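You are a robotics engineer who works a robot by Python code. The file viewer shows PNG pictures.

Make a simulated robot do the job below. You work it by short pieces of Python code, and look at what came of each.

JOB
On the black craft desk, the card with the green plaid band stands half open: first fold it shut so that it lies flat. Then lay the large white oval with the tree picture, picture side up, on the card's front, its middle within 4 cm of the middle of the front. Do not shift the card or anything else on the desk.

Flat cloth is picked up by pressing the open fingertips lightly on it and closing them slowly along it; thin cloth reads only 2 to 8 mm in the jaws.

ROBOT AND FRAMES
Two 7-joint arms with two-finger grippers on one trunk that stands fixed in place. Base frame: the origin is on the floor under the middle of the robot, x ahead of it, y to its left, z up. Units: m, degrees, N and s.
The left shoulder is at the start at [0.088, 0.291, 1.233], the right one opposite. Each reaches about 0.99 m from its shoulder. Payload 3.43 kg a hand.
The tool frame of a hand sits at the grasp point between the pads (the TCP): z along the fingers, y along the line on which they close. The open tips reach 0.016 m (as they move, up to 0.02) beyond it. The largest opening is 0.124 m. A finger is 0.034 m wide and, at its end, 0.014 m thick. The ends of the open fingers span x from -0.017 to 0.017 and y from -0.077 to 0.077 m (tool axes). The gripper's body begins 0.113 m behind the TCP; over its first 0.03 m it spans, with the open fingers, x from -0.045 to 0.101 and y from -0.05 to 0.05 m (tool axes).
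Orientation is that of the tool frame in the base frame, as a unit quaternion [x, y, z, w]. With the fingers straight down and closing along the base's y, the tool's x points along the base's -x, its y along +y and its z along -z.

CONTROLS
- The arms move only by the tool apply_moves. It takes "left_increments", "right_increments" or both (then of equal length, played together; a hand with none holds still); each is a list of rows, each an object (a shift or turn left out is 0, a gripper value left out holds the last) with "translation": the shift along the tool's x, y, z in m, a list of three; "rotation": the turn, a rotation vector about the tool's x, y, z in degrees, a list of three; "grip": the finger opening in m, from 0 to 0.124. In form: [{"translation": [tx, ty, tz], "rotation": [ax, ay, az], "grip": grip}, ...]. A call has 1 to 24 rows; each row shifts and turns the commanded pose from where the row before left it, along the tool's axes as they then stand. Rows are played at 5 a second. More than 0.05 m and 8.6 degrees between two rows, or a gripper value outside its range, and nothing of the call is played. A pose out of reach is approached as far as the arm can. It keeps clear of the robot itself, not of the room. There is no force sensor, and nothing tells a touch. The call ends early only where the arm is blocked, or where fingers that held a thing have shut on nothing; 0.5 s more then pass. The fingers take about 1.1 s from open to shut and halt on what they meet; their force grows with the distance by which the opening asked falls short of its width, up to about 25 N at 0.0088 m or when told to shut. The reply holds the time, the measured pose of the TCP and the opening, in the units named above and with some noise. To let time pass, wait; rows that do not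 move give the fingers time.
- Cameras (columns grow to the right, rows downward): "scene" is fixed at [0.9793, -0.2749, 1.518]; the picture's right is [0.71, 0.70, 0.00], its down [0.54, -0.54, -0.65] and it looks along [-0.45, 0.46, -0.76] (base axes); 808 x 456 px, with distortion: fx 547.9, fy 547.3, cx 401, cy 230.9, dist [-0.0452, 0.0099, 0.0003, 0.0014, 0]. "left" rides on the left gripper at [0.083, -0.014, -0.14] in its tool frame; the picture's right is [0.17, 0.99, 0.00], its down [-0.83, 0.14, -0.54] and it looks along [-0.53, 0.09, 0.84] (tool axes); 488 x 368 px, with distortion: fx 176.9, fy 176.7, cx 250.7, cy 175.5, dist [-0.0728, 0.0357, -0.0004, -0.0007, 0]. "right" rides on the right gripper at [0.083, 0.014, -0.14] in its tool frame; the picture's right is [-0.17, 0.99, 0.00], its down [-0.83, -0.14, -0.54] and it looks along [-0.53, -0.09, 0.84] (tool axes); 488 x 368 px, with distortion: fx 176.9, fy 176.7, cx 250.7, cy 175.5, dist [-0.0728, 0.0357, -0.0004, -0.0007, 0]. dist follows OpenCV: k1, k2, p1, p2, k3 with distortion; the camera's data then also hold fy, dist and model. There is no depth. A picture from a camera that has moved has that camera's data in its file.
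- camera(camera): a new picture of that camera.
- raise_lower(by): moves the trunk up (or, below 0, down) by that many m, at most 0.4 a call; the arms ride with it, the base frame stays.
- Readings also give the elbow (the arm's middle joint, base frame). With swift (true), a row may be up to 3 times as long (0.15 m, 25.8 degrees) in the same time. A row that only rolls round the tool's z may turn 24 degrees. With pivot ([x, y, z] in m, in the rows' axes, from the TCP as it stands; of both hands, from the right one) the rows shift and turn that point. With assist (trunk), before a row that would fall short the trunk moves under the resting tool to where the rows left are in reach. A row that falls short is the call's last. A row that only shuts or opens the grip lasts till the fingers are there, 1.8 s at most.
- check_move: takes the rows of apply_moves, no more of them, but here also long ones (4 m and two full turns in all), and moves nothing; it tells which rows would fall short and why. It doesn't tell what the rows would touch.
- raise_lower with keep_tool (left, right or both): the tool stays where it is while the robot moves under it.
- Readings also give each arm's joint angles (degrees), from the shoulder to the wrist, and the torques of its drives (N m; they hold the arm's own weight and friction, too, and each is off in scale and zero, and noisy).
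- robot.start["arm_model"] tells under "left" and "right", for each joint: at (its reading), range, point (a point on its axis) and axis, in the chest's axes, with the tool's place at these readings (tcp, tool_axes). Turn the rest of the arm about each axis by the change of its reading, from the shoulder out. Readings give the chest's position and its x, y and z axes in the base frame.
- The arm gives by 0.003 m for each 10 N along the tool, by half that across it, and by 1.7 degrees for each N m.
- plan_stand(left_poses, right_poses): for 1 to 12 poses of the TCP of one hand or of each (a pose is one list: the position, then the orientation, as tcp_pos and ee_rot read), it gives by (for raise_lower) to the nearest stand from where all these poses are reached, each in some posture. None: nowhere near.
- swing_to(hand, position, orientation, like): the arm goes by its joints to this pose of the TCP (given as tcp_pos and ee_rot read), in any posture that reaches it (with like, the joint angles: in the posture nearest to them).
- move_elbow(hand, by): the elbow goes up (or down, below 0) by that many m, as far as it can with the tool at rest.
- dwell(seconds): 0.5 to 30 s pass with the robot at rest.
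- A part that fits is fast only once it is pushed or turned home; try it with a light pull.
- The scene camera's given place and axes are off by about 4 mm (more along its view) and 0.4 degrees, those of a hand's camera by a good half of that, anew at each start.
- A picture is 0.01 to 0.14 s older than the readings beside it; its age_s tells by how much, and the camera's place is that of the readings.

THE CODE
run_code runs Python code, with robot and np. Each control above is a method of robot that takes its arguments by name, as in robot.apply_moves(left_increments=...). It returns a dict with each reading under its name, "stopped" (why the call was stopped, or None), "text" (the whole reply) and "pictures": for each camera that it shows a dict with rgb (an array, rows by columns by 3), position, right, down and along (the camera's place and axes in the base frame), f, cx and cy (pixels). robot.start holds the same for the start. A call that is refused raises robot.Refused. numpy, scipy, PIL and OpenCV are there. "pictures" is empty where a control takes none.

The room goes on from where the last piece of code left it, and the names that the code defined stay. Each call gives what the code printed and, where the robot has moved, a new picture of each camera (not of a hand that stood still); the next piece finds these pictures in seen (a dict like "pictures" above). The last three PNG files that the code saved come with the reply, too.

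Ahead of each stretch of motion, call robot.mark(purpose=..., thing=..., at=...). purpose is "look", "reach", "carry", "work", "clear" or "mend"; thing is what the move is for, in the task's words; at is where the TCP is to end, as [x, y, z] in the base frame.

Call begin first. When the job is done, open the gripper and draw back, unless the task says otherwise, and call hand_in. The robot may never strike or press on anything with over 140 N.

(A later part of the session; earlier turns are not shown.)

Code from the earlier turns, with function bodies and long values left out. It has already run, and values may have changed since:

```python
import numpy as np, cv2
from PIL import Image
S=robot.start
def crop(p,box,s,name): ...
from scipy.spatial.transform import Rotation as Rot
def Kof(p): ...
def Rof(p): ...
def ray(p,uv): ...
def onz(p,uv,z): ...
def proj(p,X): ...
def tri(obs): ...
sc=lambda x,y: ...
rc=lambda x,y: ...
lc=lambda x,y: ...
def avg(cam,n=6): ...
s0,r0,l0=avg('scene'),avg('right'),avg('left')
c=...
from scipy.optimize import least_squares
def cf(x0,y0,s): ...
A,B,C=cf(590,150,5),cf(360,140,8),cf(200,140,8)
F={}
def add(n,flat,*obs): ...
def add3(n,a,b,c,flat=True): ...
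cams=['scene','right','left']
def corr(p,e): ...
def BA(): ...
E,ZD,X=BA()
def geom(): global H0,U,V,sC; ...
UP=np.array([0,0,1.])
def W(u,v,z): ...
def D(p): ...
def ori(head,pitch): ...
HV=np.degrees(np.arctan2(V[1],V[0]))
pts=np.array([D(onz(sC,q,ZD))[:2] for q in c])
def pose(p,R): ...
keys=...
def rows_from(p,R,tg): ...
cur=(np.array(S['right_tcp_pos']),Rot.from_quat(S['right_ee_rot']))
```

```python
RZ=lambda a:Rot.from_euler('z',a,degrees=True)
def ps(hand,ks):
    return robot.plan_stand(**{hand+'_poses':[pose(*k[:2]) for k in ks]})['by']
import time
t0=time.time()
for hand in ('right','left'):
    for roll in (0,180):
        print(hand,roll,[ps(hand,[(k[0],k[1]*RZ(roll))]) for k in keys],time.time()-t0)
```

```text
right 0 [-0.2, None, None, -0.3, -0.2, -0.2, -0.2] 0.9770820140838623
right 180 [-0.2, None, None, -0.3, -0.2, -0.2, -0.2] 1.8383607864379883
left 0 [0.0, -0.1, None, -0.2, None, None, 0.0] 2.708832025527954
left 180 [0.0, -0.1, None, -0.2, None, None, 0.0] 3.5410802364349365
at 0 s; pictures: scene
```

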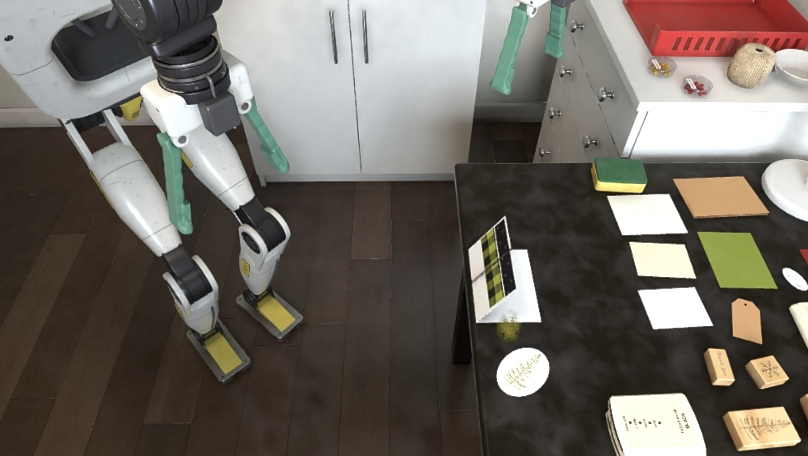

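```python
for hand,heads in (('left',(-40,-20,0,20,45)),('right',(10,30,45,60,85))):
    for nm,p in (('oval',W(0.16,0.06,0.768)),('ovalEdge',W(0.16,0.0,0.768)),('card',W(0,0.075,0.768))):
        for pitch in (35,45,55,70):
            print(hand,nm,pitch,[ps(hand,[(p,ori(h,pitch))]) for h in heads])
```

```text
left oval 35 [-0.2, -0.2, -0.2, -0.2, -0.2]
left oval 45 [-0.2, -0.2, -0.2, -0.3, -0.2]
left oval 55 [-0.3, -0.2, -0.2, -0.3, -0.2]
left oval 70 [-0.3, -0.3, -0.3, -0.3, -0.2]
left ovalEdge 35 [-0.1, -0.1, -0.1, -0.2, -0.2]
left ovalEdge 45 [-0.2, -0.1, -0.1, -0.2, -0.1]
left ovalEdge 55 [-0.2, -0.2, -0.2, -0.3, -0.2]
left ovalEdge 70 [-0.3, -0.3, -0.3, -0.3, -0.1]
left card 35 [0.0, 0.0, 0.0, 0.0, -0.1]
left card 45 [0.0, 0.0, 0.0, 0.0, -0.1]
left card 55 [-0.1, 0.0, 0.0, 0.0, -0.1]
left card 70 [-0.1, -0.1, -0.1, -0.1, -0.1]
right oval 35 [None, -0.3, -0.3, -0.3, -0.3]
right oval 45 [None, -0.3, -0.3, -0.3, -0.3]
right oval 55 [None, None, None, -0.3, None]
right oval 70 [None, None, None, None, None]
right ovalEdge 35 [-0.2, -0.2, -0.2, -0.3, -0.3]
right ovalEdge 45 [-0.3, -0.2, -0.3, -0.3, -0.3]
right ovalEdge 55 [-0.3, -0.3, -0.3, -0.3, -0.3]
right ovalEdge 70 [None, None, -0.3, None, None]
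right card 35 [None, None, -0.3, -0.3, -0.3]
right card 45 [None, None, None, -0.3, -0.3]
right card 55 [None, None, None, None, None]
right card 70 [None, None, None, None, None]
at 0 s; pictures: scene
```

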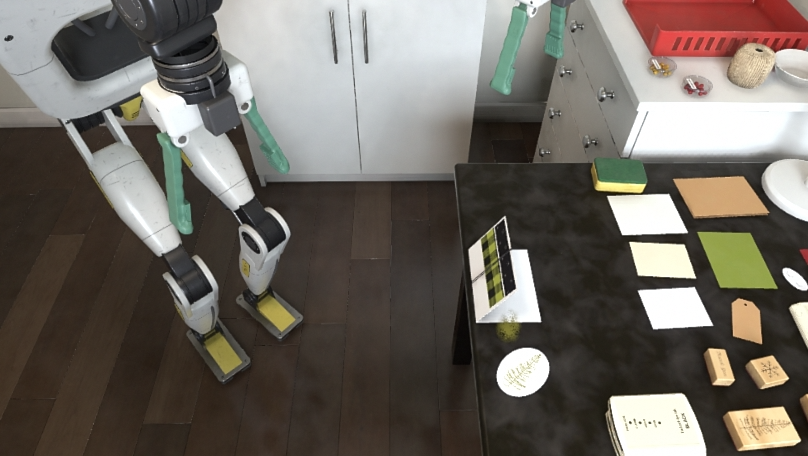

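```python
AM=S['arm_model']
def fk(hand,q):
    m=AM[hand];R=np.eye(3);t=np.zeros(3);pts=[];axs=[]
    for i in range(7):
        p=np.array(m['point'][i]);a=np.array(m['axis'][i]);a=a/np.linalg.norm(a)
        pts.append(R@p+t);axs.append(R@a)
        Ri=Rot.from_rotvec(a*np.radians(q[i]-m['at'][i])).as_matrix()
        t=t+R@(p-Ri@p);R=R@Ri
    return R@np.array(m['tcp'])+t,R@np.array(m['tool_axes']).T,np.array(pts),np.array(axs)
def fkw(hand,q,cp,ca):
    p,R,pts,axs=fk(hand,q);Cm=np.array(ca).T
    return Cm@p+cp,Cm@R,pts@Cm.T+cp,axs@Cm.T
def ik(hand,p,R,q0,cp,ca,w=1e-3):
    lo,hi=np.array(AM[hand]['range']).T
    q0=np.clip(q0,lo+1,hi-1)
    def res(q):
        a,b,_,_=fkw(hand,q,cp,ca)
        return np.r_[a-p,.2*Rot.from_matrix(b@R.as_matrix().T).as_rotvec(),w*np.radians(q-q0)]
    o=least_squares(res,q0,bounds=(lo,hi));return o.x,np.linalg.norm(o.fun[:6])
cp0=np.array(S['chest position']);ca0=S['chest axes']
print(fkw('left',S['left_joint angles'],cp0,ca0)[:2])
curL=(np.array(S['left_tcp_pos']),Rot.from_quat(S['left_ee_rot']))
for head,roll in ((0,-90),(10,-90),(25,-90),(45,-90),(45,0),(45,180),(20,0)):
    R=ori(head,58)*RZ(roll)
    print(head,roll,'x',R.as_matrix()[:,0],'turn',np.degrees((curL[1].inv()*R).magnitude()))
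    print(robot.check_move(left_increments=rows_from(*curL,[(W(0,0.01,0.9),R)]))['text'])
    print(ik('left',W(0,0.01,0.9),R,S['left_joint angles'],cp0,ca0))
```

```text
(array([0.5953, 0.3854, 1.0489]), array([[-1.    ,  0.0022,  0.0013],
       [ 0.0021,  1.    , -0.0001],
       [-0.0013, -0.0001, -1.    ]]))
0 -90 x [-0.848   0.     -0.5299] turn 32.00019981337166
every row is in reach
(array([ 132.7784,   26.4509, -116.1371,  102.2771,  -58.4197,  -25.2793,  162.9903]), np.float64(9.201387896432853e-06))
10 -90 x [-0.8352 -0.1473 -0.5299] turn 33.496841986217895
every row is in reach
(array([ 123.8533,   24.9305, -102.0292,   98.2804,  -74.5486,  -31.1988,  171.9998]), np.float64(2.8449700363437263e-05))
25 -90 x [-0.7686 -0.3584 -0.5299] turn 40.42561044450704
left hand would fall short: row 1 (row 1: joint 5, 7 at its end (1 is at the shoulder); short by 0.094 m and 14.0 degrees; another posture of the arm reaches the last pose; with assist the robot looks for a place from which the rows are in reach)
(array([114.3425,  23.9543, -86.6923,  89.4499, -84.    , -35.009 , 172.    ]), np.float64(0.03209538833682903))
45 -90 x [-0.5997 -0.5997 -0.5299] turn 54.75797934476812
left hand would fall short: row 1 (row 1: joint 5, 7 at its end (1 is at the shoulder); short by 0.142 m and 30.0 degrees; another posture of the arm reaches the last pose; with assist the robot looks for a place from which the rows are in reach)
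(array([ 123.7664,    4.6716, -104.6728,   52.84  ,  -84.    ,   -9.1505,  172.    ]), np.float64(0.08033171366699385))
45 0 x [-0.7071  0.7071  0.    ] turn 54.7951388708617
every row is in reach
(array([ 137.5945,    2.4156, -128.146 ,   84.2201,  -73.0335,   -6.4187,  125.3593]), np.float64(4.150879873373712e-06))
45 180 x [ 0.7071 -0.7071  0.    ] turn 136.81975936553624
left hand would fall short: row 1 (row 1: joint 5, 7 at its end (1 is at the shoulder); short by 0.204 m and 107.0 degrees; another posture of the arm reaches the last pose; with assist the robot looks for a place from which the rows are in reach)
(array([  72.7399,    7.6662,  -38.4659,   92.5579,   -3.5526, -114.6262,  167.7477]), np.float64(1.4389769728721643e-05))
20 0 x [-0.342   0.9397  0.    ] turn 76.15202145658574
every row is in reach
(array([ 139.636 ,   12.6794, -127.7939,   97.5597,  -61.8518,  -17.7871,  103.4202]), np.float64(5.924878937187194e-06))
at 0 s; pictures: scene
```

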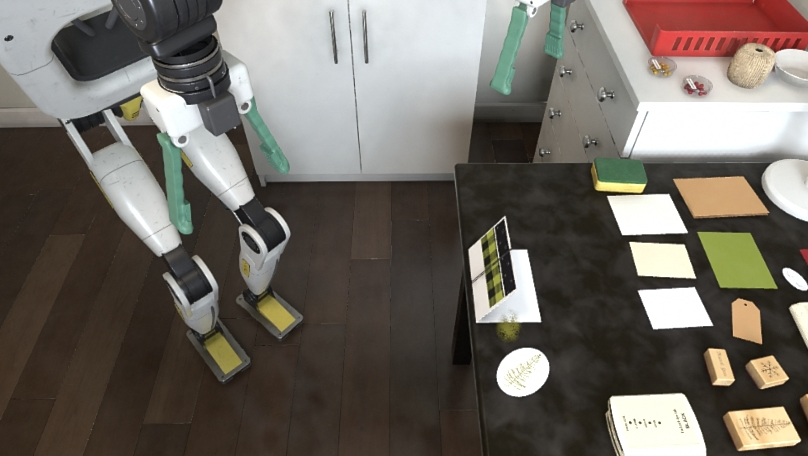

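```python
from scipy.spatial.transform import Slerp
def sim(hand,q,seq,ca=ca0,n=6):
    # seq: (p,R,chestpos)
    for (p0,R0,c0),(p1,R1,c1) in zip(seq[:-1],seq[1:]):
        sl=Slerp([0,1],Rot.concatenate([R0,R1]));me=0
        for t in np.linspace(0,1,n+1)[1:]:
            q,e=ik(hand,p0+(p1-p0)*t,sl(t),q,c0+(c1-c0)*t,ca);me=max(me,e)
        print(np.round(q),round(me,4),'elbow',fkw(hand,q,c1,ca)[2][3])
    return q
cl=cp0-UP*0.28
sim('left',np.array(S['left_joint angles']),[(*curL,cp0),(W(0,0.0,0.92),ori(HV,55),cp0),(W(0,0.0,0.92),ori(HV,55),cl),(W(0,0.07,0.77),ori(HV,55),cl),(W(0.16,0.06,0.77),ori(30,50),cl),(W(0.16,0.0,0.77),ori(-11,50),cl),(W(-0.2,0.1,0.95),ori(-11,50),cl)])
print()
for roll in (0,180):
    sim('right',np.array(S['right_joint angles']),[(cur[0]-UP*.28,cur[1],cl),(W(0.16,-0.10,0.75),ori(HV,0)*RZ(roll),cl),(W(0.16,-0.03,0.75),ori(HV,0)*RZ(roll),cl),(W(0.0,-0.03,0.75),ori(HV,0)*RZ(roll),cl)]);print()
```

```text
[ 139.    1. -127.   86.  -76.   -7.  129.] 0.0 elbow [0.4604 0.2683 1.3323]
[ 167.    0. -125.   80.  -84.   19.  111.] 0.0 elbow [0.3686 0.2645 1.2167]
[ 153.    4. -132.   82.  -73.    6.  115.] 0.0 elbow [0.4269 0.2941 1.1376]
[ 144.  -14. -139.   49.  -64.   12.   95.] 0.0 elbow [0.4365 0.1738 1.0717]
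[ 154.    4. -136.   84.  -37.   -1.   73.] 0.0 elbow [0.4246 0.2958 1.1417]
[ 170.   64. -104.  115.  -77.    5.   42.] 0.0 elbow [0.2253 0.6209 1.0961]

[ 132.   18. -147.   98.   49.  -30. -172.] 0.014 elbow [ 0.4582 -0.3945  0.9912]
[ 128.   10. -145.   84.   46.  -30. -167.] 0.0095 elbow [ 0.4703 -0.3433  0.9681]
[ 131.   -5. -147.   95.   52.  -53. -172.] 0.0001 elbow [ 0.4687 -0.2402  0.9892]

[ 148.  -23. -147.  112.  -84.  -80. -172.] 0.1589 elbow [ 0.4098 -0.1258  1.0858]
[ 134.  -19. -147.   92.  -84.  -97. -172.] 0.1749 elbow [ 0.4442 -0.1521  1.002 ]
[ 137.  -23. -147.  101.  -84. -105. -172.] 0.1677 elbow [ 0.4299 -0.1258  1.0191]
at 0 s; pictures: none, as the robot has not moved
```

```python
from scipy.interpolate import PchipInterpolator
CMD={'left':curL,'right':cur}
def path(hand,wps,n,grip=None,ts=None):
    p0,R0=CMD[hand];P=np.array([p0]+[w[0] for w in wps]);Rs=Rot.concatenate([R0]+[w[1] for w in wps])
    if ts is None:
        d=np.linalg.norm(np.diff(P,axis=0),axis=1)+0.2*(Rs[:-1].inv()*Rs[1:]).magnitude()+1e-6
        ts=np.r_[0,np.cumsum(d)]/d.sum()
    f=PchipInterpolator(ts,P);sl=Slerp(ts,Rs)
    t=np.arange(1,n+1)/n;t=np.clip(0.35*t+0.65*(3*t**2-2*t**3),0,1)
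    return [(f(a),sl(a),grip) for a in t]
def show(o,hands=('left','right')):
    print('t',o['t'],'stopped',o['stopped'])
    for h in hands:
        R=Rot.from_quat(o[h+'_ee_rot'])
        print(h,'uvz',D(o[h+'_tcp_pos']),'err mm',np.round((D(o[h+'_tcp_pos'])-D(CMD[h][0]))*1000,1),'rot err',np.round(np.degrees((CMD[h][1].inv()*R).as_rotvec()),2),'w',o[h+'_width'])
        print('   q',o[h+'_joint angles'],'tau',o[h+'_joint torques'])
def play(left=None,right=None,**kw):
    global last
    a={}
    if left:a['left_increments']=rows_from(*CMD['left'],left)
    if right:a['right_increments']=rows_from(*CMD['right'],right)
    last=robot.apply_moves(**a,**kw)
    if left:CMD['left']=left[-1][:2]
    if right:CMD['right']=right[-1][:2]
    show(last,[h for h,x in (('left',left),('right',right)) if x]);return last
def chk(hand,tg): 
    t=robot.check_move(**{hand+'_increments':rows_from(*CMD[hand],tg)})['text'];print(t);return 'every row is in reach' in t
def mark(purpose,thing,p): robot.mark(purpose=purpose,thing=thing,at=[float(a) for a in p])
tg=path('left',[(W(0.0,0.0,0.89),ori(HV,55))],11,grip=0.0)
if chk('left',tg):
    mark('reach','card with the green plaid band',tg[-1][0])
    o=play(left=tg);print(o['text'])
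    pic1=o['pictures']
    if not o['stopped']:
        o=robot.raise_lower(by=-0.28,keep_tool='left');last=o;print(o['text']);show(o)
```

```text
every row is in reach
t 2.6 stopped None
left uvz [-0.0003 -0.0004  0.8911] err mm [-0.3 -0.4  1.1] rot err [-0.09  0.07  0.13] w 0.0001
   q [137.5, -1.2, -131.0, 85.3, -72.9, -7.4, 130.3] tau [39.73, 2.4, 3.31, -1.45, -1.01, -0.51, 0.09]
t: 2.6
left_tcp_pos: [0.682, 0.1846, 0.8911]
left_ee_rot: [0.364, 0.881, 0.279, 0.114]
left_width: 0.0001
left_joint angles: [137.5, -1.2, -131.0, 85.3, -72.9, -7.4, 130.3]
left_joint torques: [39.73, 2.4, 3.31, -1.45, -1.01, -0.51, 0.09]
left_elbow: [0.4618, 0.2608, 1.3204]
right_tcp_pos: [0.5041, -0.0909, 1.0577]
right_ee_rot: [0.0, 1.0, 0.0, 0.001]
right_width: 0.1238
right_joint angles: [165.3, 10.4, -121.7, 109.5, -54.6, 33.4, -172.5]
right_joint torques: [21.45, 4.14, 6.68, -4.79, 0.12, 0.07, -0.08]
right_elbow: [0.3752, -0.3339, 1.4881]
left joints allow a turn about the tool's z of: [20.0, -40.0]
trunk travel left (down, up): [-0.388, 0.203]
chest position: [0.0704, -0.0012, 1.2426]
chest axes: [[0.8525, 0.0, -0.5227], [0.0, 1.0, 0.0001], [0.5227, -0.0001, 0.8525]]
t: 5.8
left_tcp_pos: [0.6808, 0.1859, 0.8901]
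left_ee_rot: [0.364, 0.882, 0.278, 0.114]
left_width: 0.0001
left_joint angles: [163.8, 4.3, -120.1, 97.0, -83.9, 4.5, 129.4]
left_joint torques: [37.58, 4.51, 4.37, -3.0, -1.19, -0.6, 0.15]
left_elbow: [0.4533, 0.2931, 1.2605]
left hand out of reach, approached as far as the arm can: row 1
right_tcp_pos: [0.5045, -0.0907, 0.8818]
right_ee_rot: [0.0, 1.0, 0.0, 0.001]
right_width: 0.1238
right_joint angles: [169.9, 13.9, -112.8, 115.7, -61.9, 29.5, -168.6]
right_joint torques: [21.6, 3.61, 7.42, -4.21, -0.13, 0.2, 0.0]
right_elbow: [0.4241, -0.3552, 1.2927]
trunk travel left (down, up): [-0.211, 0.38]
chest position: [0.108, 0.0004, 1.0705]
chest axes: [[0.7663, 0.0, -0.6425], [0.0, 1.0, 0.0], [0.6425, 0.0, 0.7663]]
t 5.8 stopped None
left uvz [-0.002  -0.0003  0.8901] err mm [-2.  -0.3  0.1] rot err [0.04 0.04 0.07] w 0.0001
   q [163.8, 4.3, -120.1, 97.0, -83.9, 4.5, 129.4] tau [37.58, 4.51, 4.37, -3.0, -1.19, -0.6, 0.15]
right uvz [ 0.0677 -0.3208  0.8818] err mm [   0.4    0.4 -175.8] rot err [ 0.   -0.11  0.  ] w 0.1238
   q [169.9, 13.9, -112.8, 115.7, -61.9, 29.5, -168.6] tau [21.6, 3.61, 7.42, -4.21, -0.13, 0.2, 0.0]
at 6 s; pictures: scene, right, left
```

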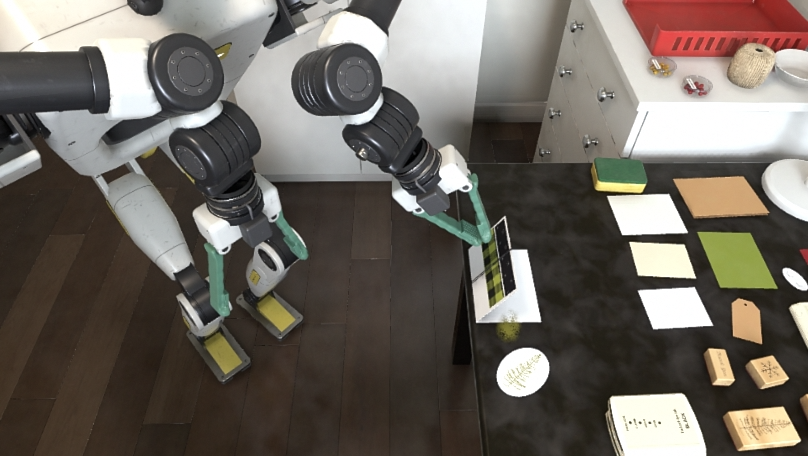

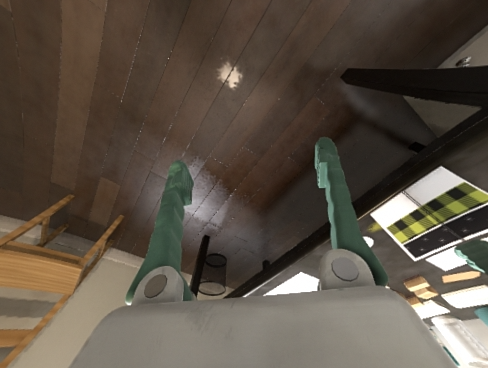

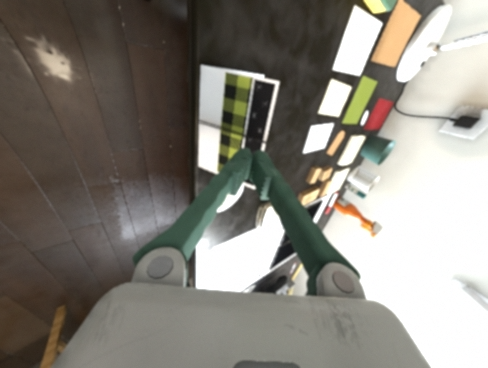

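```python
def sync(o,hands=('left','right')):
    for h in hands: CMD[h]=(np.array(o[h+'_tcp_pos']),Rot.from_quat(o[h+'_ee_rot']))
sync(last)
s1,r1,l1=avg('scene'),avg('right'),avg('left')
crop(l1,(175,50,305,220),7,'a.png')
crop(l1,(290,0,400,165),7,'b.png')
crop(r1,(350,150,488,290),8,'c.png')
print(l1['position'],r1['position'])
```

```text
[0.557  0.1786 0.9981] [ 0.4222 -0.0765  1.0208]
at 6 s; pictures: a.png, b.png, c.png
```

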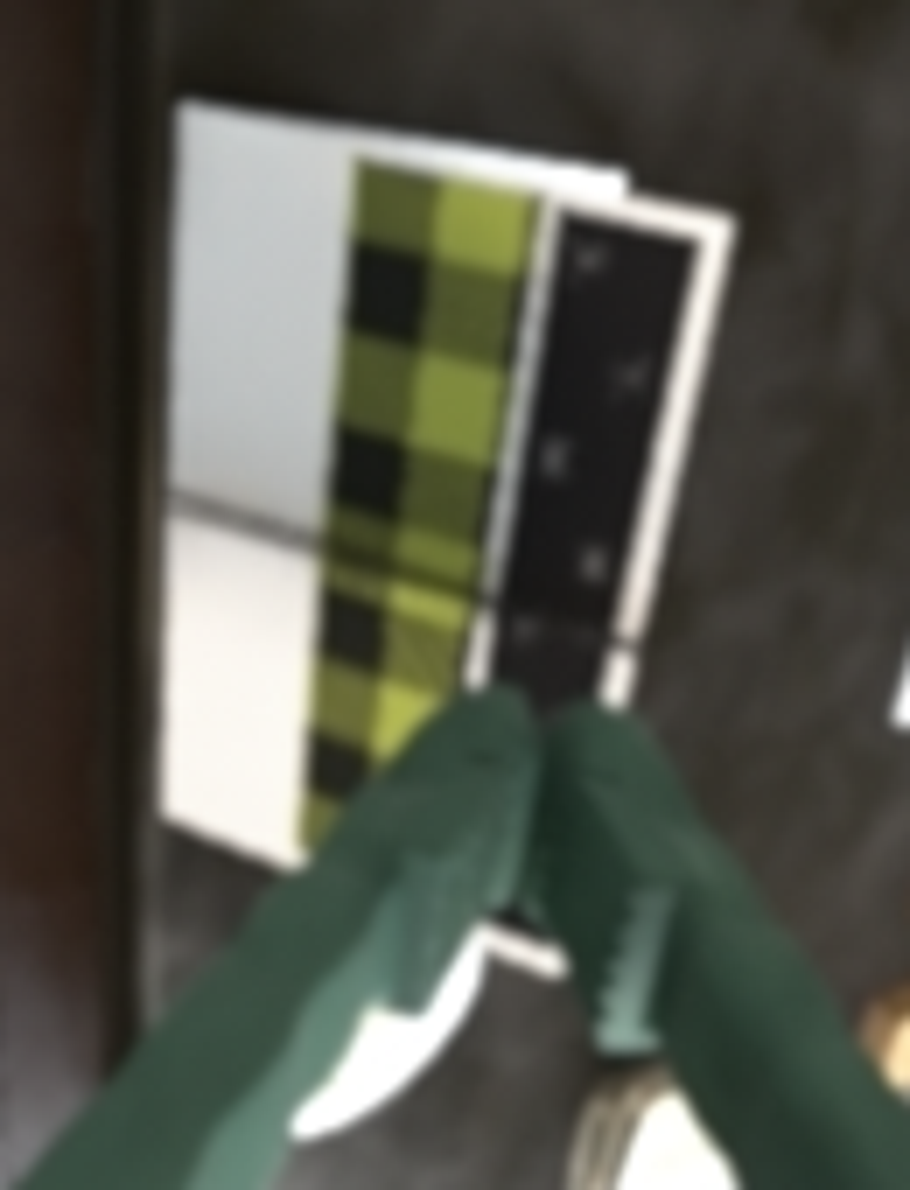

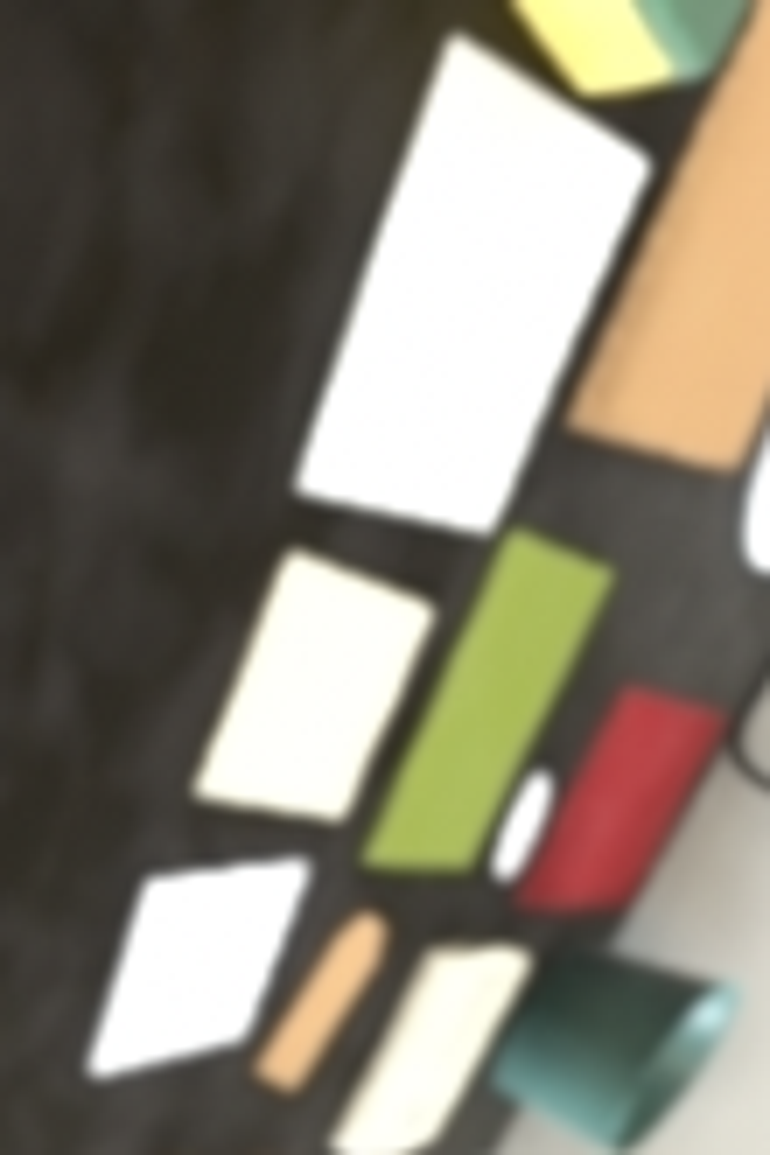

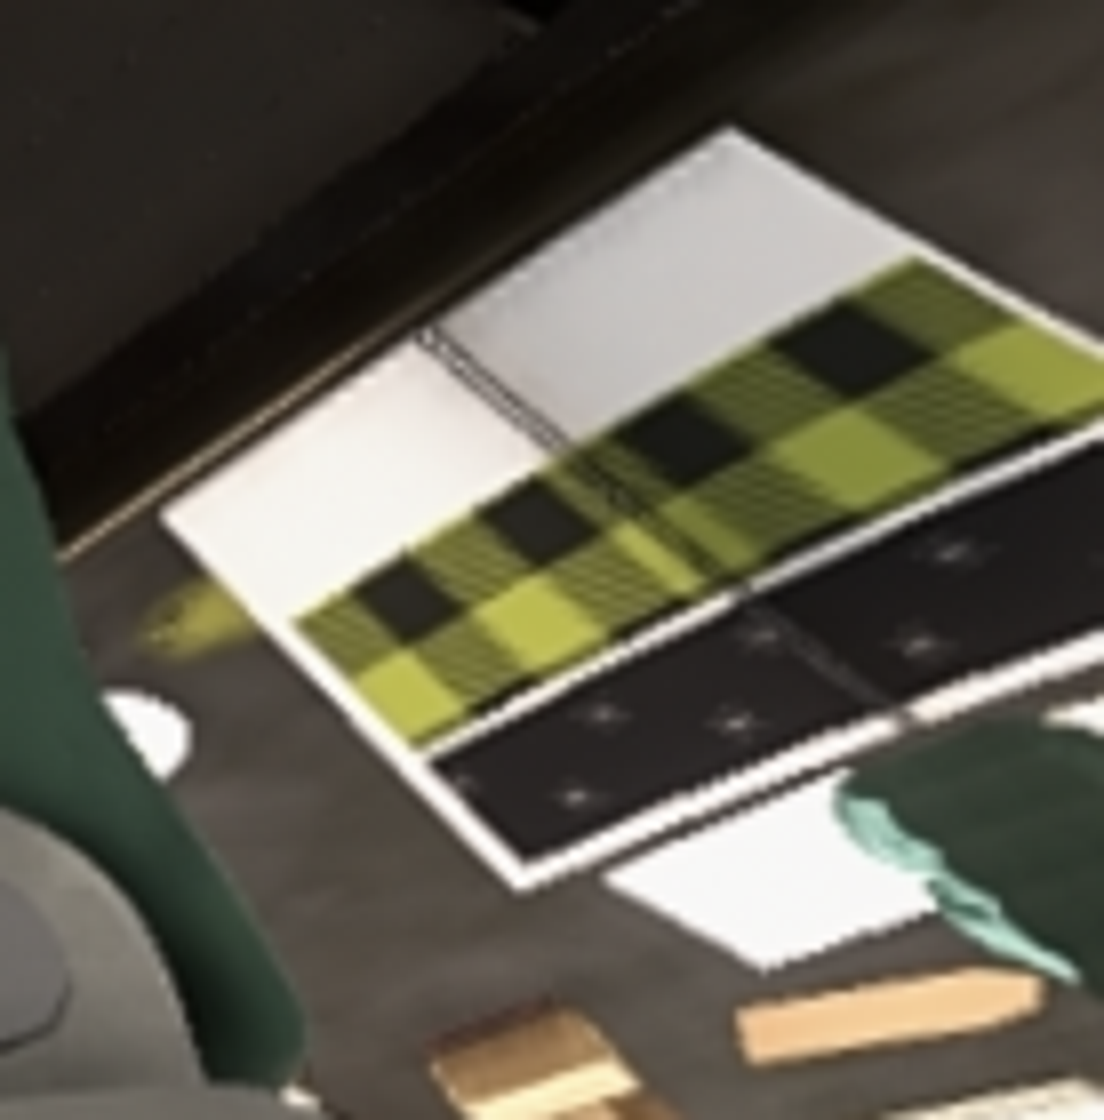

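```python
a,b,c_=cf(175,50,7),cf(290,0,7),cf(350,150,8)
for n,uv in (('hF',a(178,100)),('hN',a(160,812)),('tF',a(737,215)),('bF',a(628,170)),('w1a',b(452,29)),('w1b',b(293,492)),('w1c',b(491,535)),('cra',b(288,546)),('crb',b(191,798)),('crc',b(342,823)),('crd',b(438,605)),('w2a',b(146,878)),('w2b',b(85,1082)),('w2c',b(246,1038)),('w2d',b(313,857)),('ga',b(514,525)),('gb',b(358,866)),('gc',b(470,871)),('gd',b(616,570))):
    F[n][1].append(('left',l1,uv))
for n,uv in (('hF',c_(731,125)),('hN',c_(159,514)),('tN',c_(519,893)),('w2b',c_(601,878)),('w2c',c_(765,972))):
    F[n][1].append(('right',r1,uv))
F['tN'][1]=[o for o in F['tN'][1] if o[1] is not l0]
E,ZD,X=BA();geom();HV=np.degrees(np.arctan2(V[1],V[0]));print(U,V,H0,HV)
for n in ('hF','hN','bF','tF','tN'):print(n,D(X[n]))
print('edge',[D(onz(sC,uv,ZD)) for uv in [sc(80,0),sc(193,1090)]])
print('edge r',[D(onz(corr(r1,E['right']),c_(*uv),ZD)) for uv in [(60,553),(300,390)]])
print('edge l',[D(onz(corr(l1,E['left']),a(*uv),ZD)) for uv in [(145,900),(152,550),(137,900),(158,30)]])
pts=np.array([D(onz(sC,q,ZD))[:2] for q in c]); print(cv2.fitEllipse((pts*1000).astype(np.float32)))
def rect(p,org,e1,e2,r1_,r2_,res,name=None,gamma=1,grid=0.01):
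    aa=np.arange(r1_[0],r1_[1],res);bb=np.arange(r2_[0],r2_[1],res)
    G=org+aa[None,:,None]*e1+bb[:,None,None]*e2
    uv=proj(p,G.reshape(-1,3)).reshape(len(bb),len(aa),2).astype(np.float32)
    im=cv2.remap(p['rgb'],uv[...,0],uv[...,1],cv2.INTER_CUBIC)
    im=(255*(im/255.)**gamma).astype(np.uint8);raw=im.copy()
    if grid:
        for g in np.arange(np.ceil(r1_[0]/grid),r1_[1]/grid):
            x=int(round((g*grid-r1_[0])/res));cv2.line(im,(x,0),(x,len(bb)),(255,0,0),1);cv2.putText(im,'%d'%round(g*grid*1000),(x+2,12),0,.45,(255,255,0))
        for g in np.arange(np.ceil(r2_[0]/grid),r2_[1]/grid):
            y=int(round((g*grid-r2_[0])/res));cv2.line(im,(0,y),(len(aa),y),(255,0,0),1);cv2.putText(im,'%d'%round(g*grid*1000),(2,y-2),0,.45,(255,255,0))
        im=(0.6*im+0.4*raw).astype(np.uint8)
    if name:Image.fromarray(im).save(name)
    return im
p,R=CMD['left'];M=R.as_matrix()
i1=rect(corr(l1,E['left']),p+M[:,0]*0.014,M[:,1],M[:,2],(-.05,.05),(-.05,.035),.0002,gamma=.7)
i2=rect(corr(s1,E['scene']),p-M[:,0]*0.014,M[:,1],M[:,2],(-.05,.05),(-.05,.035),.0002,gamma=.7)
Image.fromarray(np.hstack([i1,i2])).save('a.png')
p,R=CMD['right'];M=R.as_matrix()
rect(corr(r1,E['right']),p+M[:,0]*0.014,M[:,1],M[:,2],(-.1,.1),(-.05,.035),.0002,'b.png',gamma=.7);
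```

```text
rms 0.7553532125879081 z 0.7523925104678695 +- 0.0011680245444705088
scene [-2.2663 -1.798   3.9919] [ 0.272  -0.1275 -0.013 ]
right [0.3595 1.693  0.9848] [0.0804 0.3113 0.1391]
left [-0.7759  1.9084 -0.7899] [0.2548 0.3013 0.0784]
[ 0.7088 -0.7054  0.    ] [0.7054 0.7088 0.    ] [0.683  0.1877 0.    ] 45.139017474996656
hF [-0.0746  0.      0.7528]
hN [ 0.0746 -0.      0.7523]
bF [-0.0755  0.1062  0.7522]
tF [-0.0741  0.052   0.8454]
tN [0.0734 0.0505 0.8453]
edge [array([-0.2248, -0.0117,  0.7524]), array([ 0.2168, -0.0096,  0.7524])]
edge r [array([ 0.0993, -0.0097,  0.7524]), array([ 0.0264, -0.0074,  0.7524])]
edge l [array([ 0.0988, -0.0035,  0.7524]), array([ 0.0096, -0.0026,  0.7524]), array([ 0.0984, -0.0055,  0.7524]), array([-0.0842, -0.0034,  0.7524])]
((160.18548583984375, 62.80211639404297), (67.2391586303711, 90.96412658691406), 41.725162506103516)
at 6 s; pictures: a.png, b.png
```

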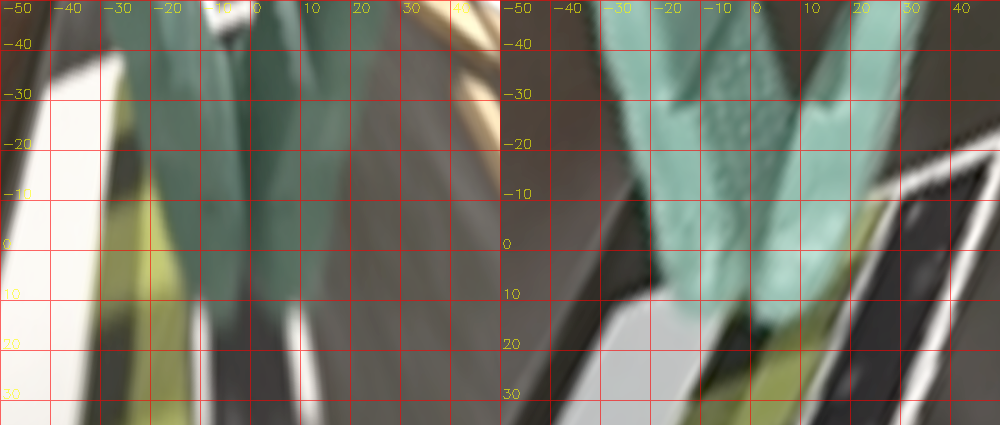

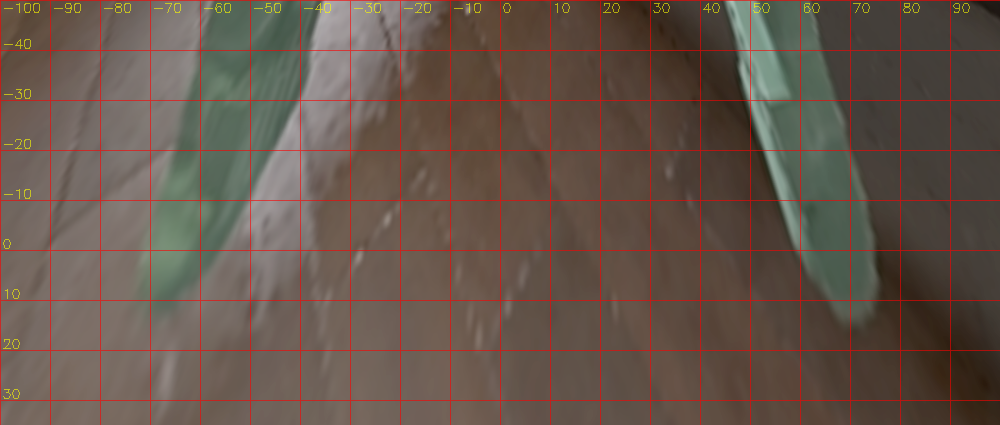

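```python
RF=ori(HV,55)
def foldp(th,r,extra=0,R=RF,zh=0.7535):
    a=np.radians(th);e=V*np.cos(a)+UP*np.sin(a);n=-V*np.sin(a)+UP*np.cos(a);M=R.as_matrix()
    return W(0,0,zh)+r*e+n*(0.005+0.007*abs(M[:,1]@n)+extra)-0.011*M[:,2]
wp=[(foldp(61,0.094,0.006),RF),(foldp(58,0.088),RF),(foldp(50,0.082),RF),(foldp(40,0.077),RF),(foldp(30,0.075),RF)]
for w in wp:print(D(w[0]))
tg=path('left',wp,12)
if chk('left',tg+[(foldp(15,.074),RF),(foldp(0,.074),RF)]):
    mark('work','fold the card with the green plaid band shut',foldp(0,.074))
    o=play(left=tg);print(o['chest position'])
    s2=avg('scene',3);crop(s2,(440,190,600,410),5,'a.png')
```

```text
[0.     0.027  0.8515]
[0.     0.0338 0.8412]
[-0.      0.0412  0.8297]
[-0.      0.0491  0.8163]
[-0.      0.0558  0.8049]
every row is in reach
t 8.5 stopped None
left uvz [0.001  0.057  0.8061] err mm [1.  1.1 1.2] rot err [0.08 0.18 0.05] w 0.0001
   q [156.1, 5.7, -129.5, 91.5, -74.5, -2.6, 125.7] tau [39.64, 2.95, 4.43, -1.16, -1.05, -0.77, -0.02]
[0.1069, -0.0002, 1.073]
at 9 s; pictures: scene, left, a.png
```

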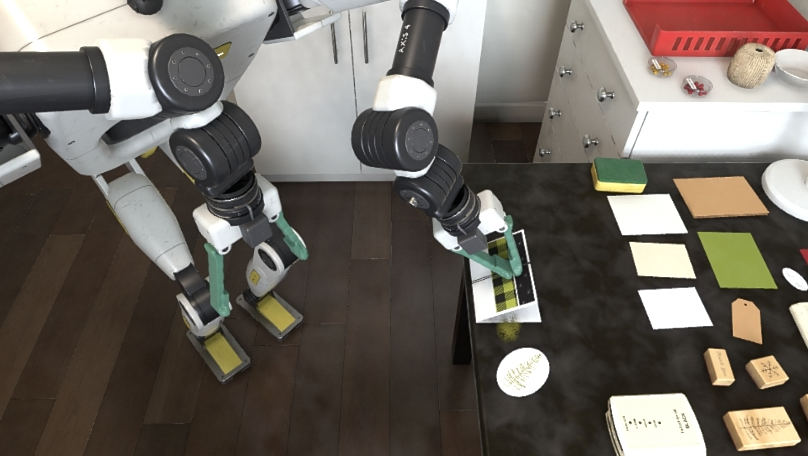

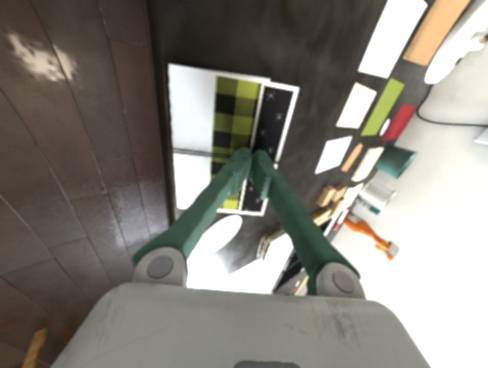

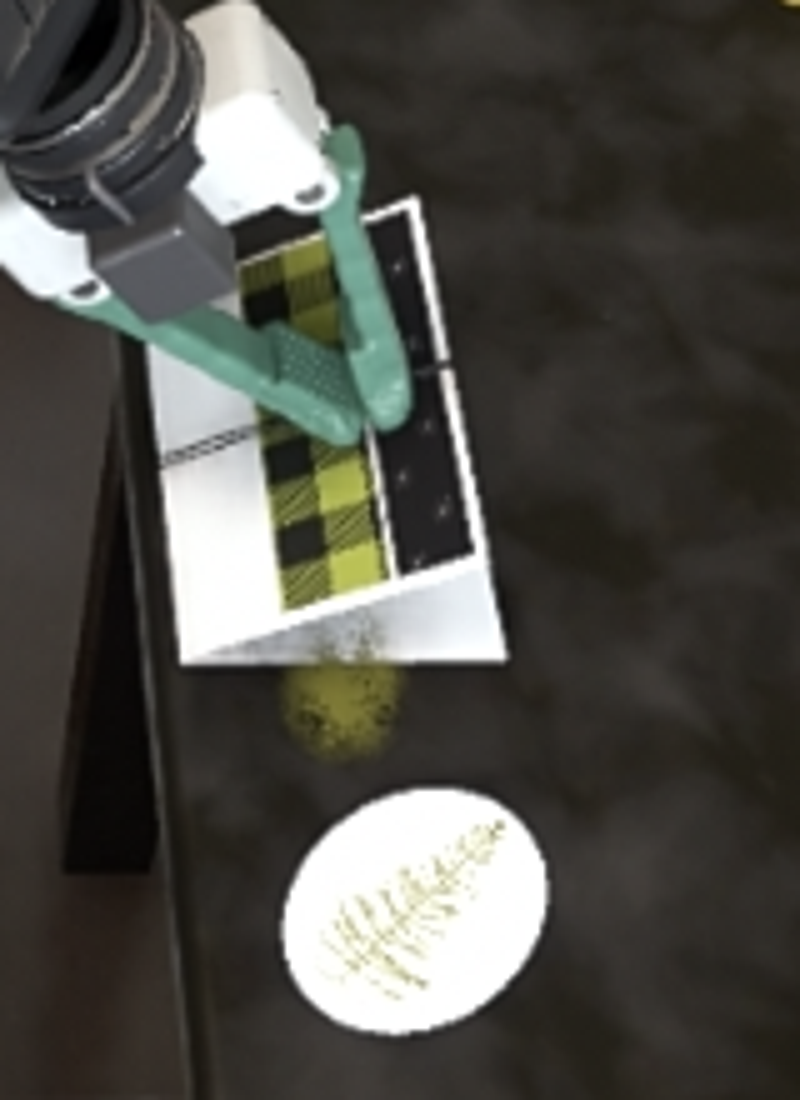

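```python
def flapang(p,uv,u):
    f=lambda x:proj(p,W(u,0.1062*np.cos(x[0]),ZD+0.1062*np.sin(x[0])))[0]-uv
    o=least_squares(f,[.3]);return np.degrees(o.x[0]),o.fun
print(flapang(sC,sc(417,195),-0.0748),flapang(sC,sc(486,559),0.0745))
l2=avg('left',4)
crop(l2,(145,45,315,265),5,'a.png')
print(flapang(corr(l2,E['left']),(299,86.5),-0.0748))
print(last['text'])
```

```text
(np.float64(32.729707538174594), array([ 0.5154, -0.375 ])) (np.float64(34.68150079223838), array([ 0.3234, -0.2968]))
(np.float64(29.233777490332987), array([ 0.7758, -2.4318]))
t: 8.5
left_tcp_pos: [0.7239, 0.2273, 0.8061]
left_ee_rot: [0.364, 0.882, 0.278, 0.113]
left_width: 0.0001
left_joint angles: [156.1, 5.7, -129.5, 91.5, -74.5, -2.6, 125.7]
left_joint torques: [39.64, 2.95, 4.43, -1.16, -1.05, -0.77, -0.02]
left_elbow: [0.4781, 0.3074, 1.2138]
right_tcp_pos: [0.5047, -0.0906, 0.8813]
right_ee_rot: [0.0, 1.0, 0.0, 0.0]
right_width: 0.1238
right_joint angles: [169.6, 13.8, -112.9, 115.7, -61.8, 29.3, -168.6]
right_joint torques: [20.97, 2.99, 7.55, -4.48, -0.03, 0.16, -0.06]
right_elbow: [0.4229, -0.3542, 1.2943]
left joints allow a turn about the tool's z of: [300.0, -50.0]
trunk travel left (down, up): [-0.211, 0.38]
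chest position: [0.1069, -0.0002, 1.073]
chest axes: [[0.7669, 0.0, -0.6418], [0.0, 1.0, -0.0001], [0.6418, 0.0001, 0.7669]]
at 9 s; pictures: a.png
```

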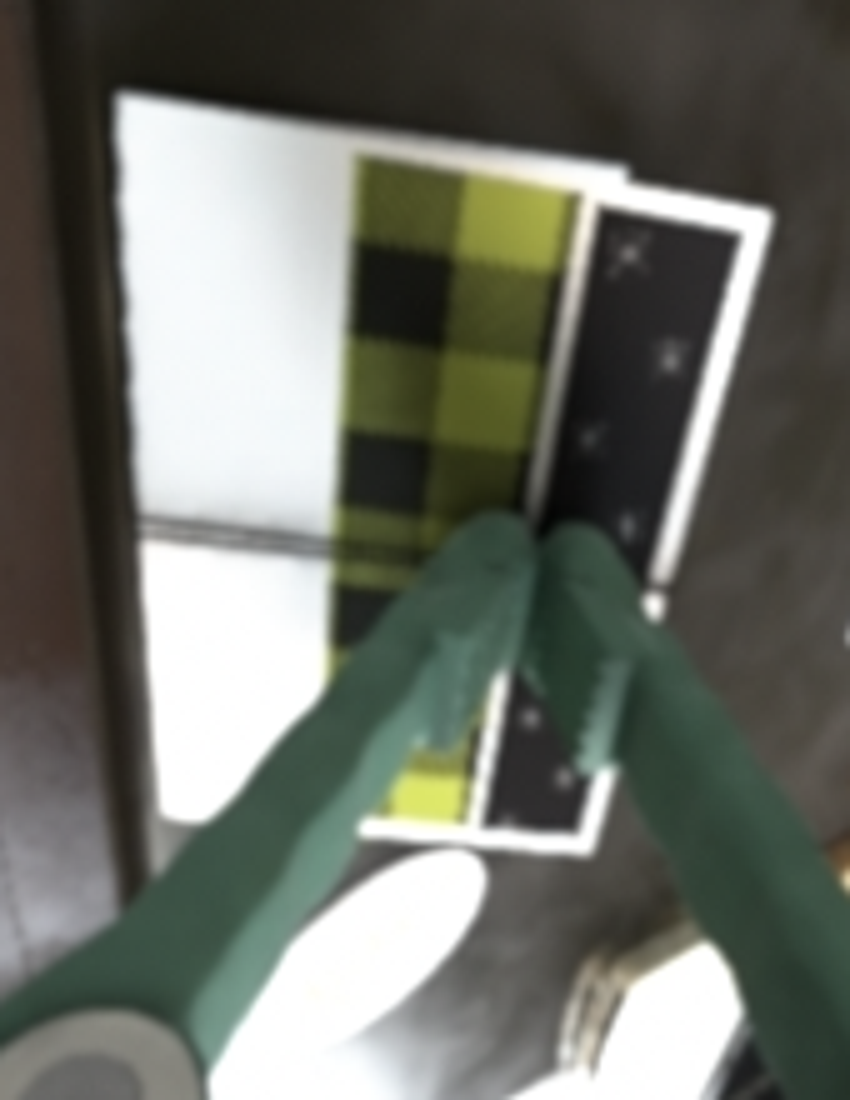

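```python
CMD['left']=(CMD['left'][0]+0.001*(U+V+UP),CMD['left'][1])
wp=[(foldp(20,0.075),RF),(foldp(10,0.0745),RF),(foldp(0,0.0745),RF)]
tg=path('left',wp,7)
o=play(left=tg);print(o['chest position'])
s3=avg('scene',3);crop(s3,(440,190,600,410),5,'a.png')
l3=avg('left',3);crop(l3,(135,35,315,265),5,'b.png')
r3=avg('right',3);crop(r3,(350,150,488,290),7,'c.png')
```

```text
t 10.2 stopped None
left uvz [0.0001 0.0676 0.7711] err mm [ 0.1 -0.5 -0.4] rot err [0.04 0.08 0.02] w 0.0001
   q [152.2, 5.9, -130.9, 89.5, -72.7, -5.7, 125.2] tau [41.23, 2.7, 3.97, -1.52, -0.91, -0.77, 0.08]
[0.1068, -0.0003, 1.073]
at 10 s; pictures: scene, left, a.png, b.png, c.png
```

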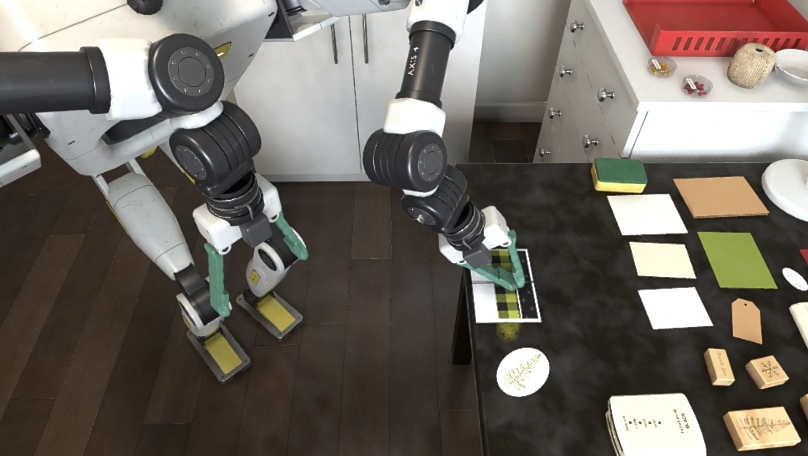

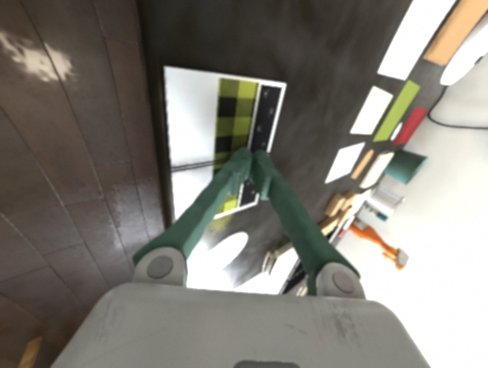

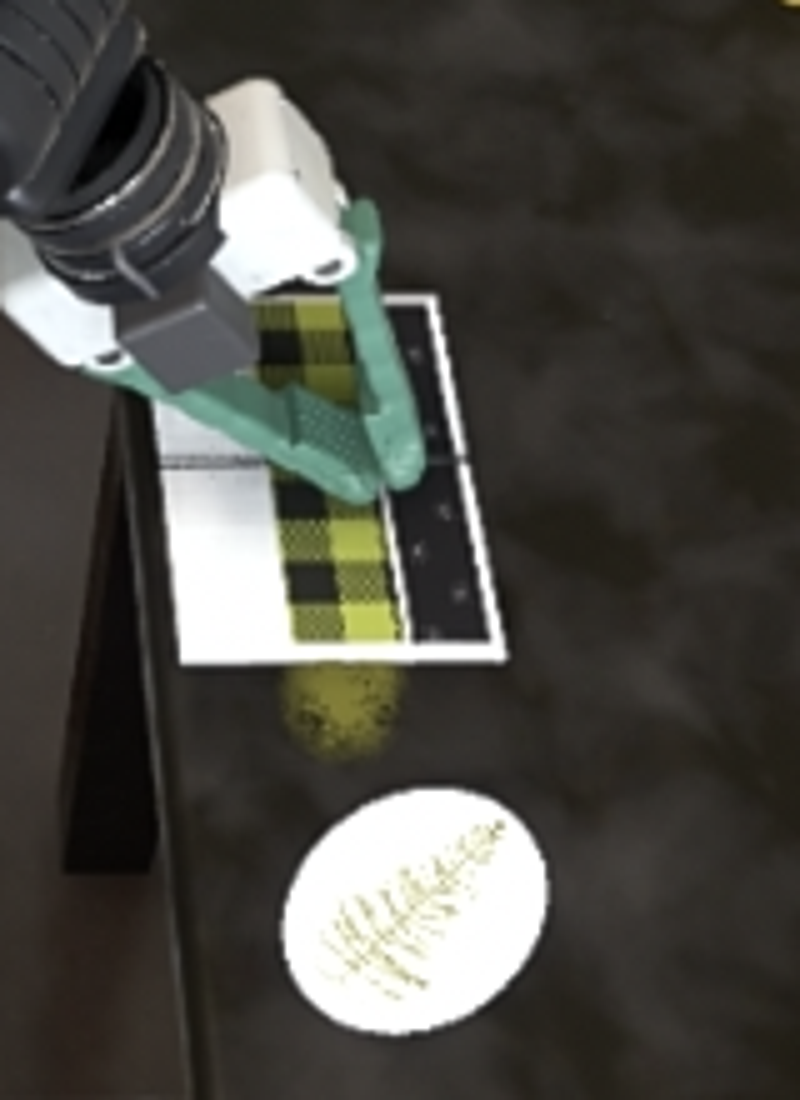

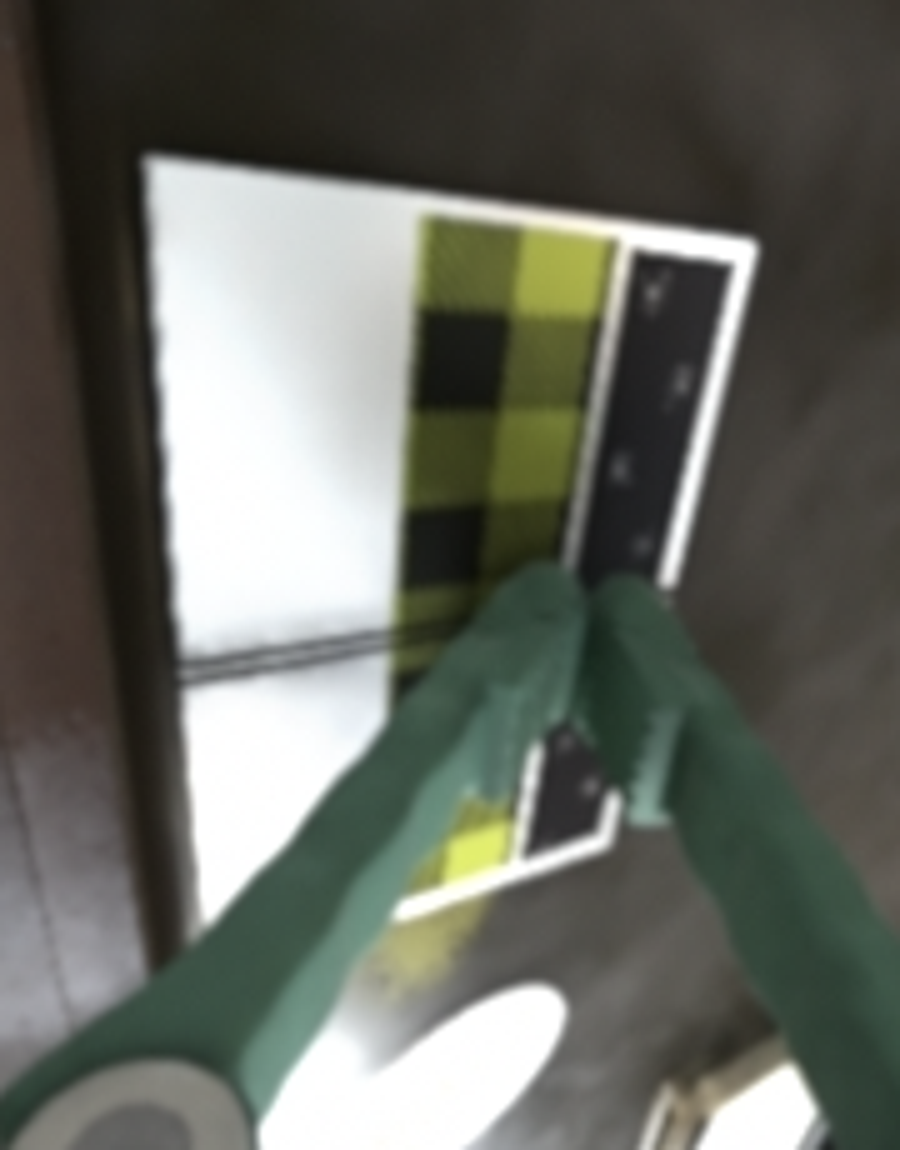

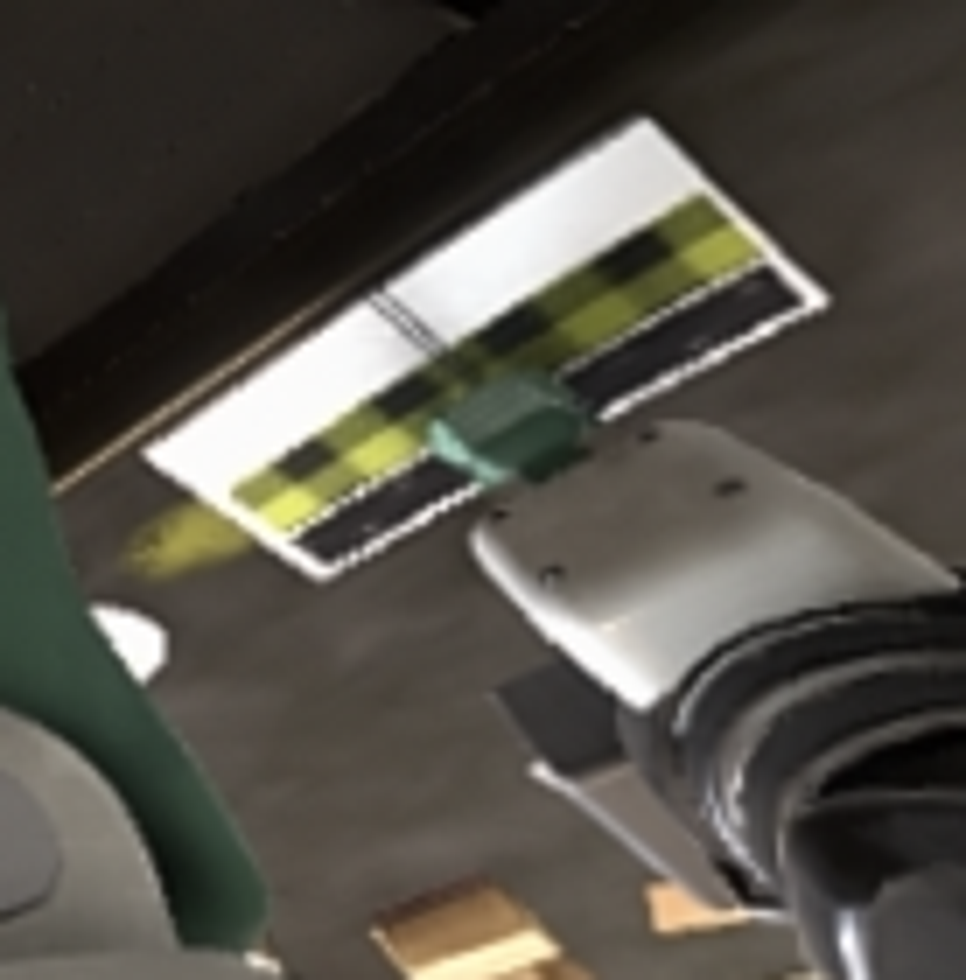

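```python
p=CMD['left'][0]
o=play(left=[(p-UP*0.0015,RF),(p-UP*0.003,RF)])
s4=avg('scene',3);l4=avg('left',3);r4=avg('right',3);crop(l4,(135,35,315,265),5,'b.png');crop(r4,(350,150,488,290),7,'c.png')
```

```text
t 10.8 stopped None
left uvz [0.0002 0.0677 0.7707] err mm [ 0.2 -0.5  2.2] rot err [-0.01  0.01 -0.12] w 0.0001
   q [152.1, 5.9, -130.9, 89.5, -72.7, -5.9, 125.2] tau [35.9, 1.4, 3.63, -1.53, -0.17, 0.17, 0.16]
at 11 s; pictures: scene, b.png, c.png
```

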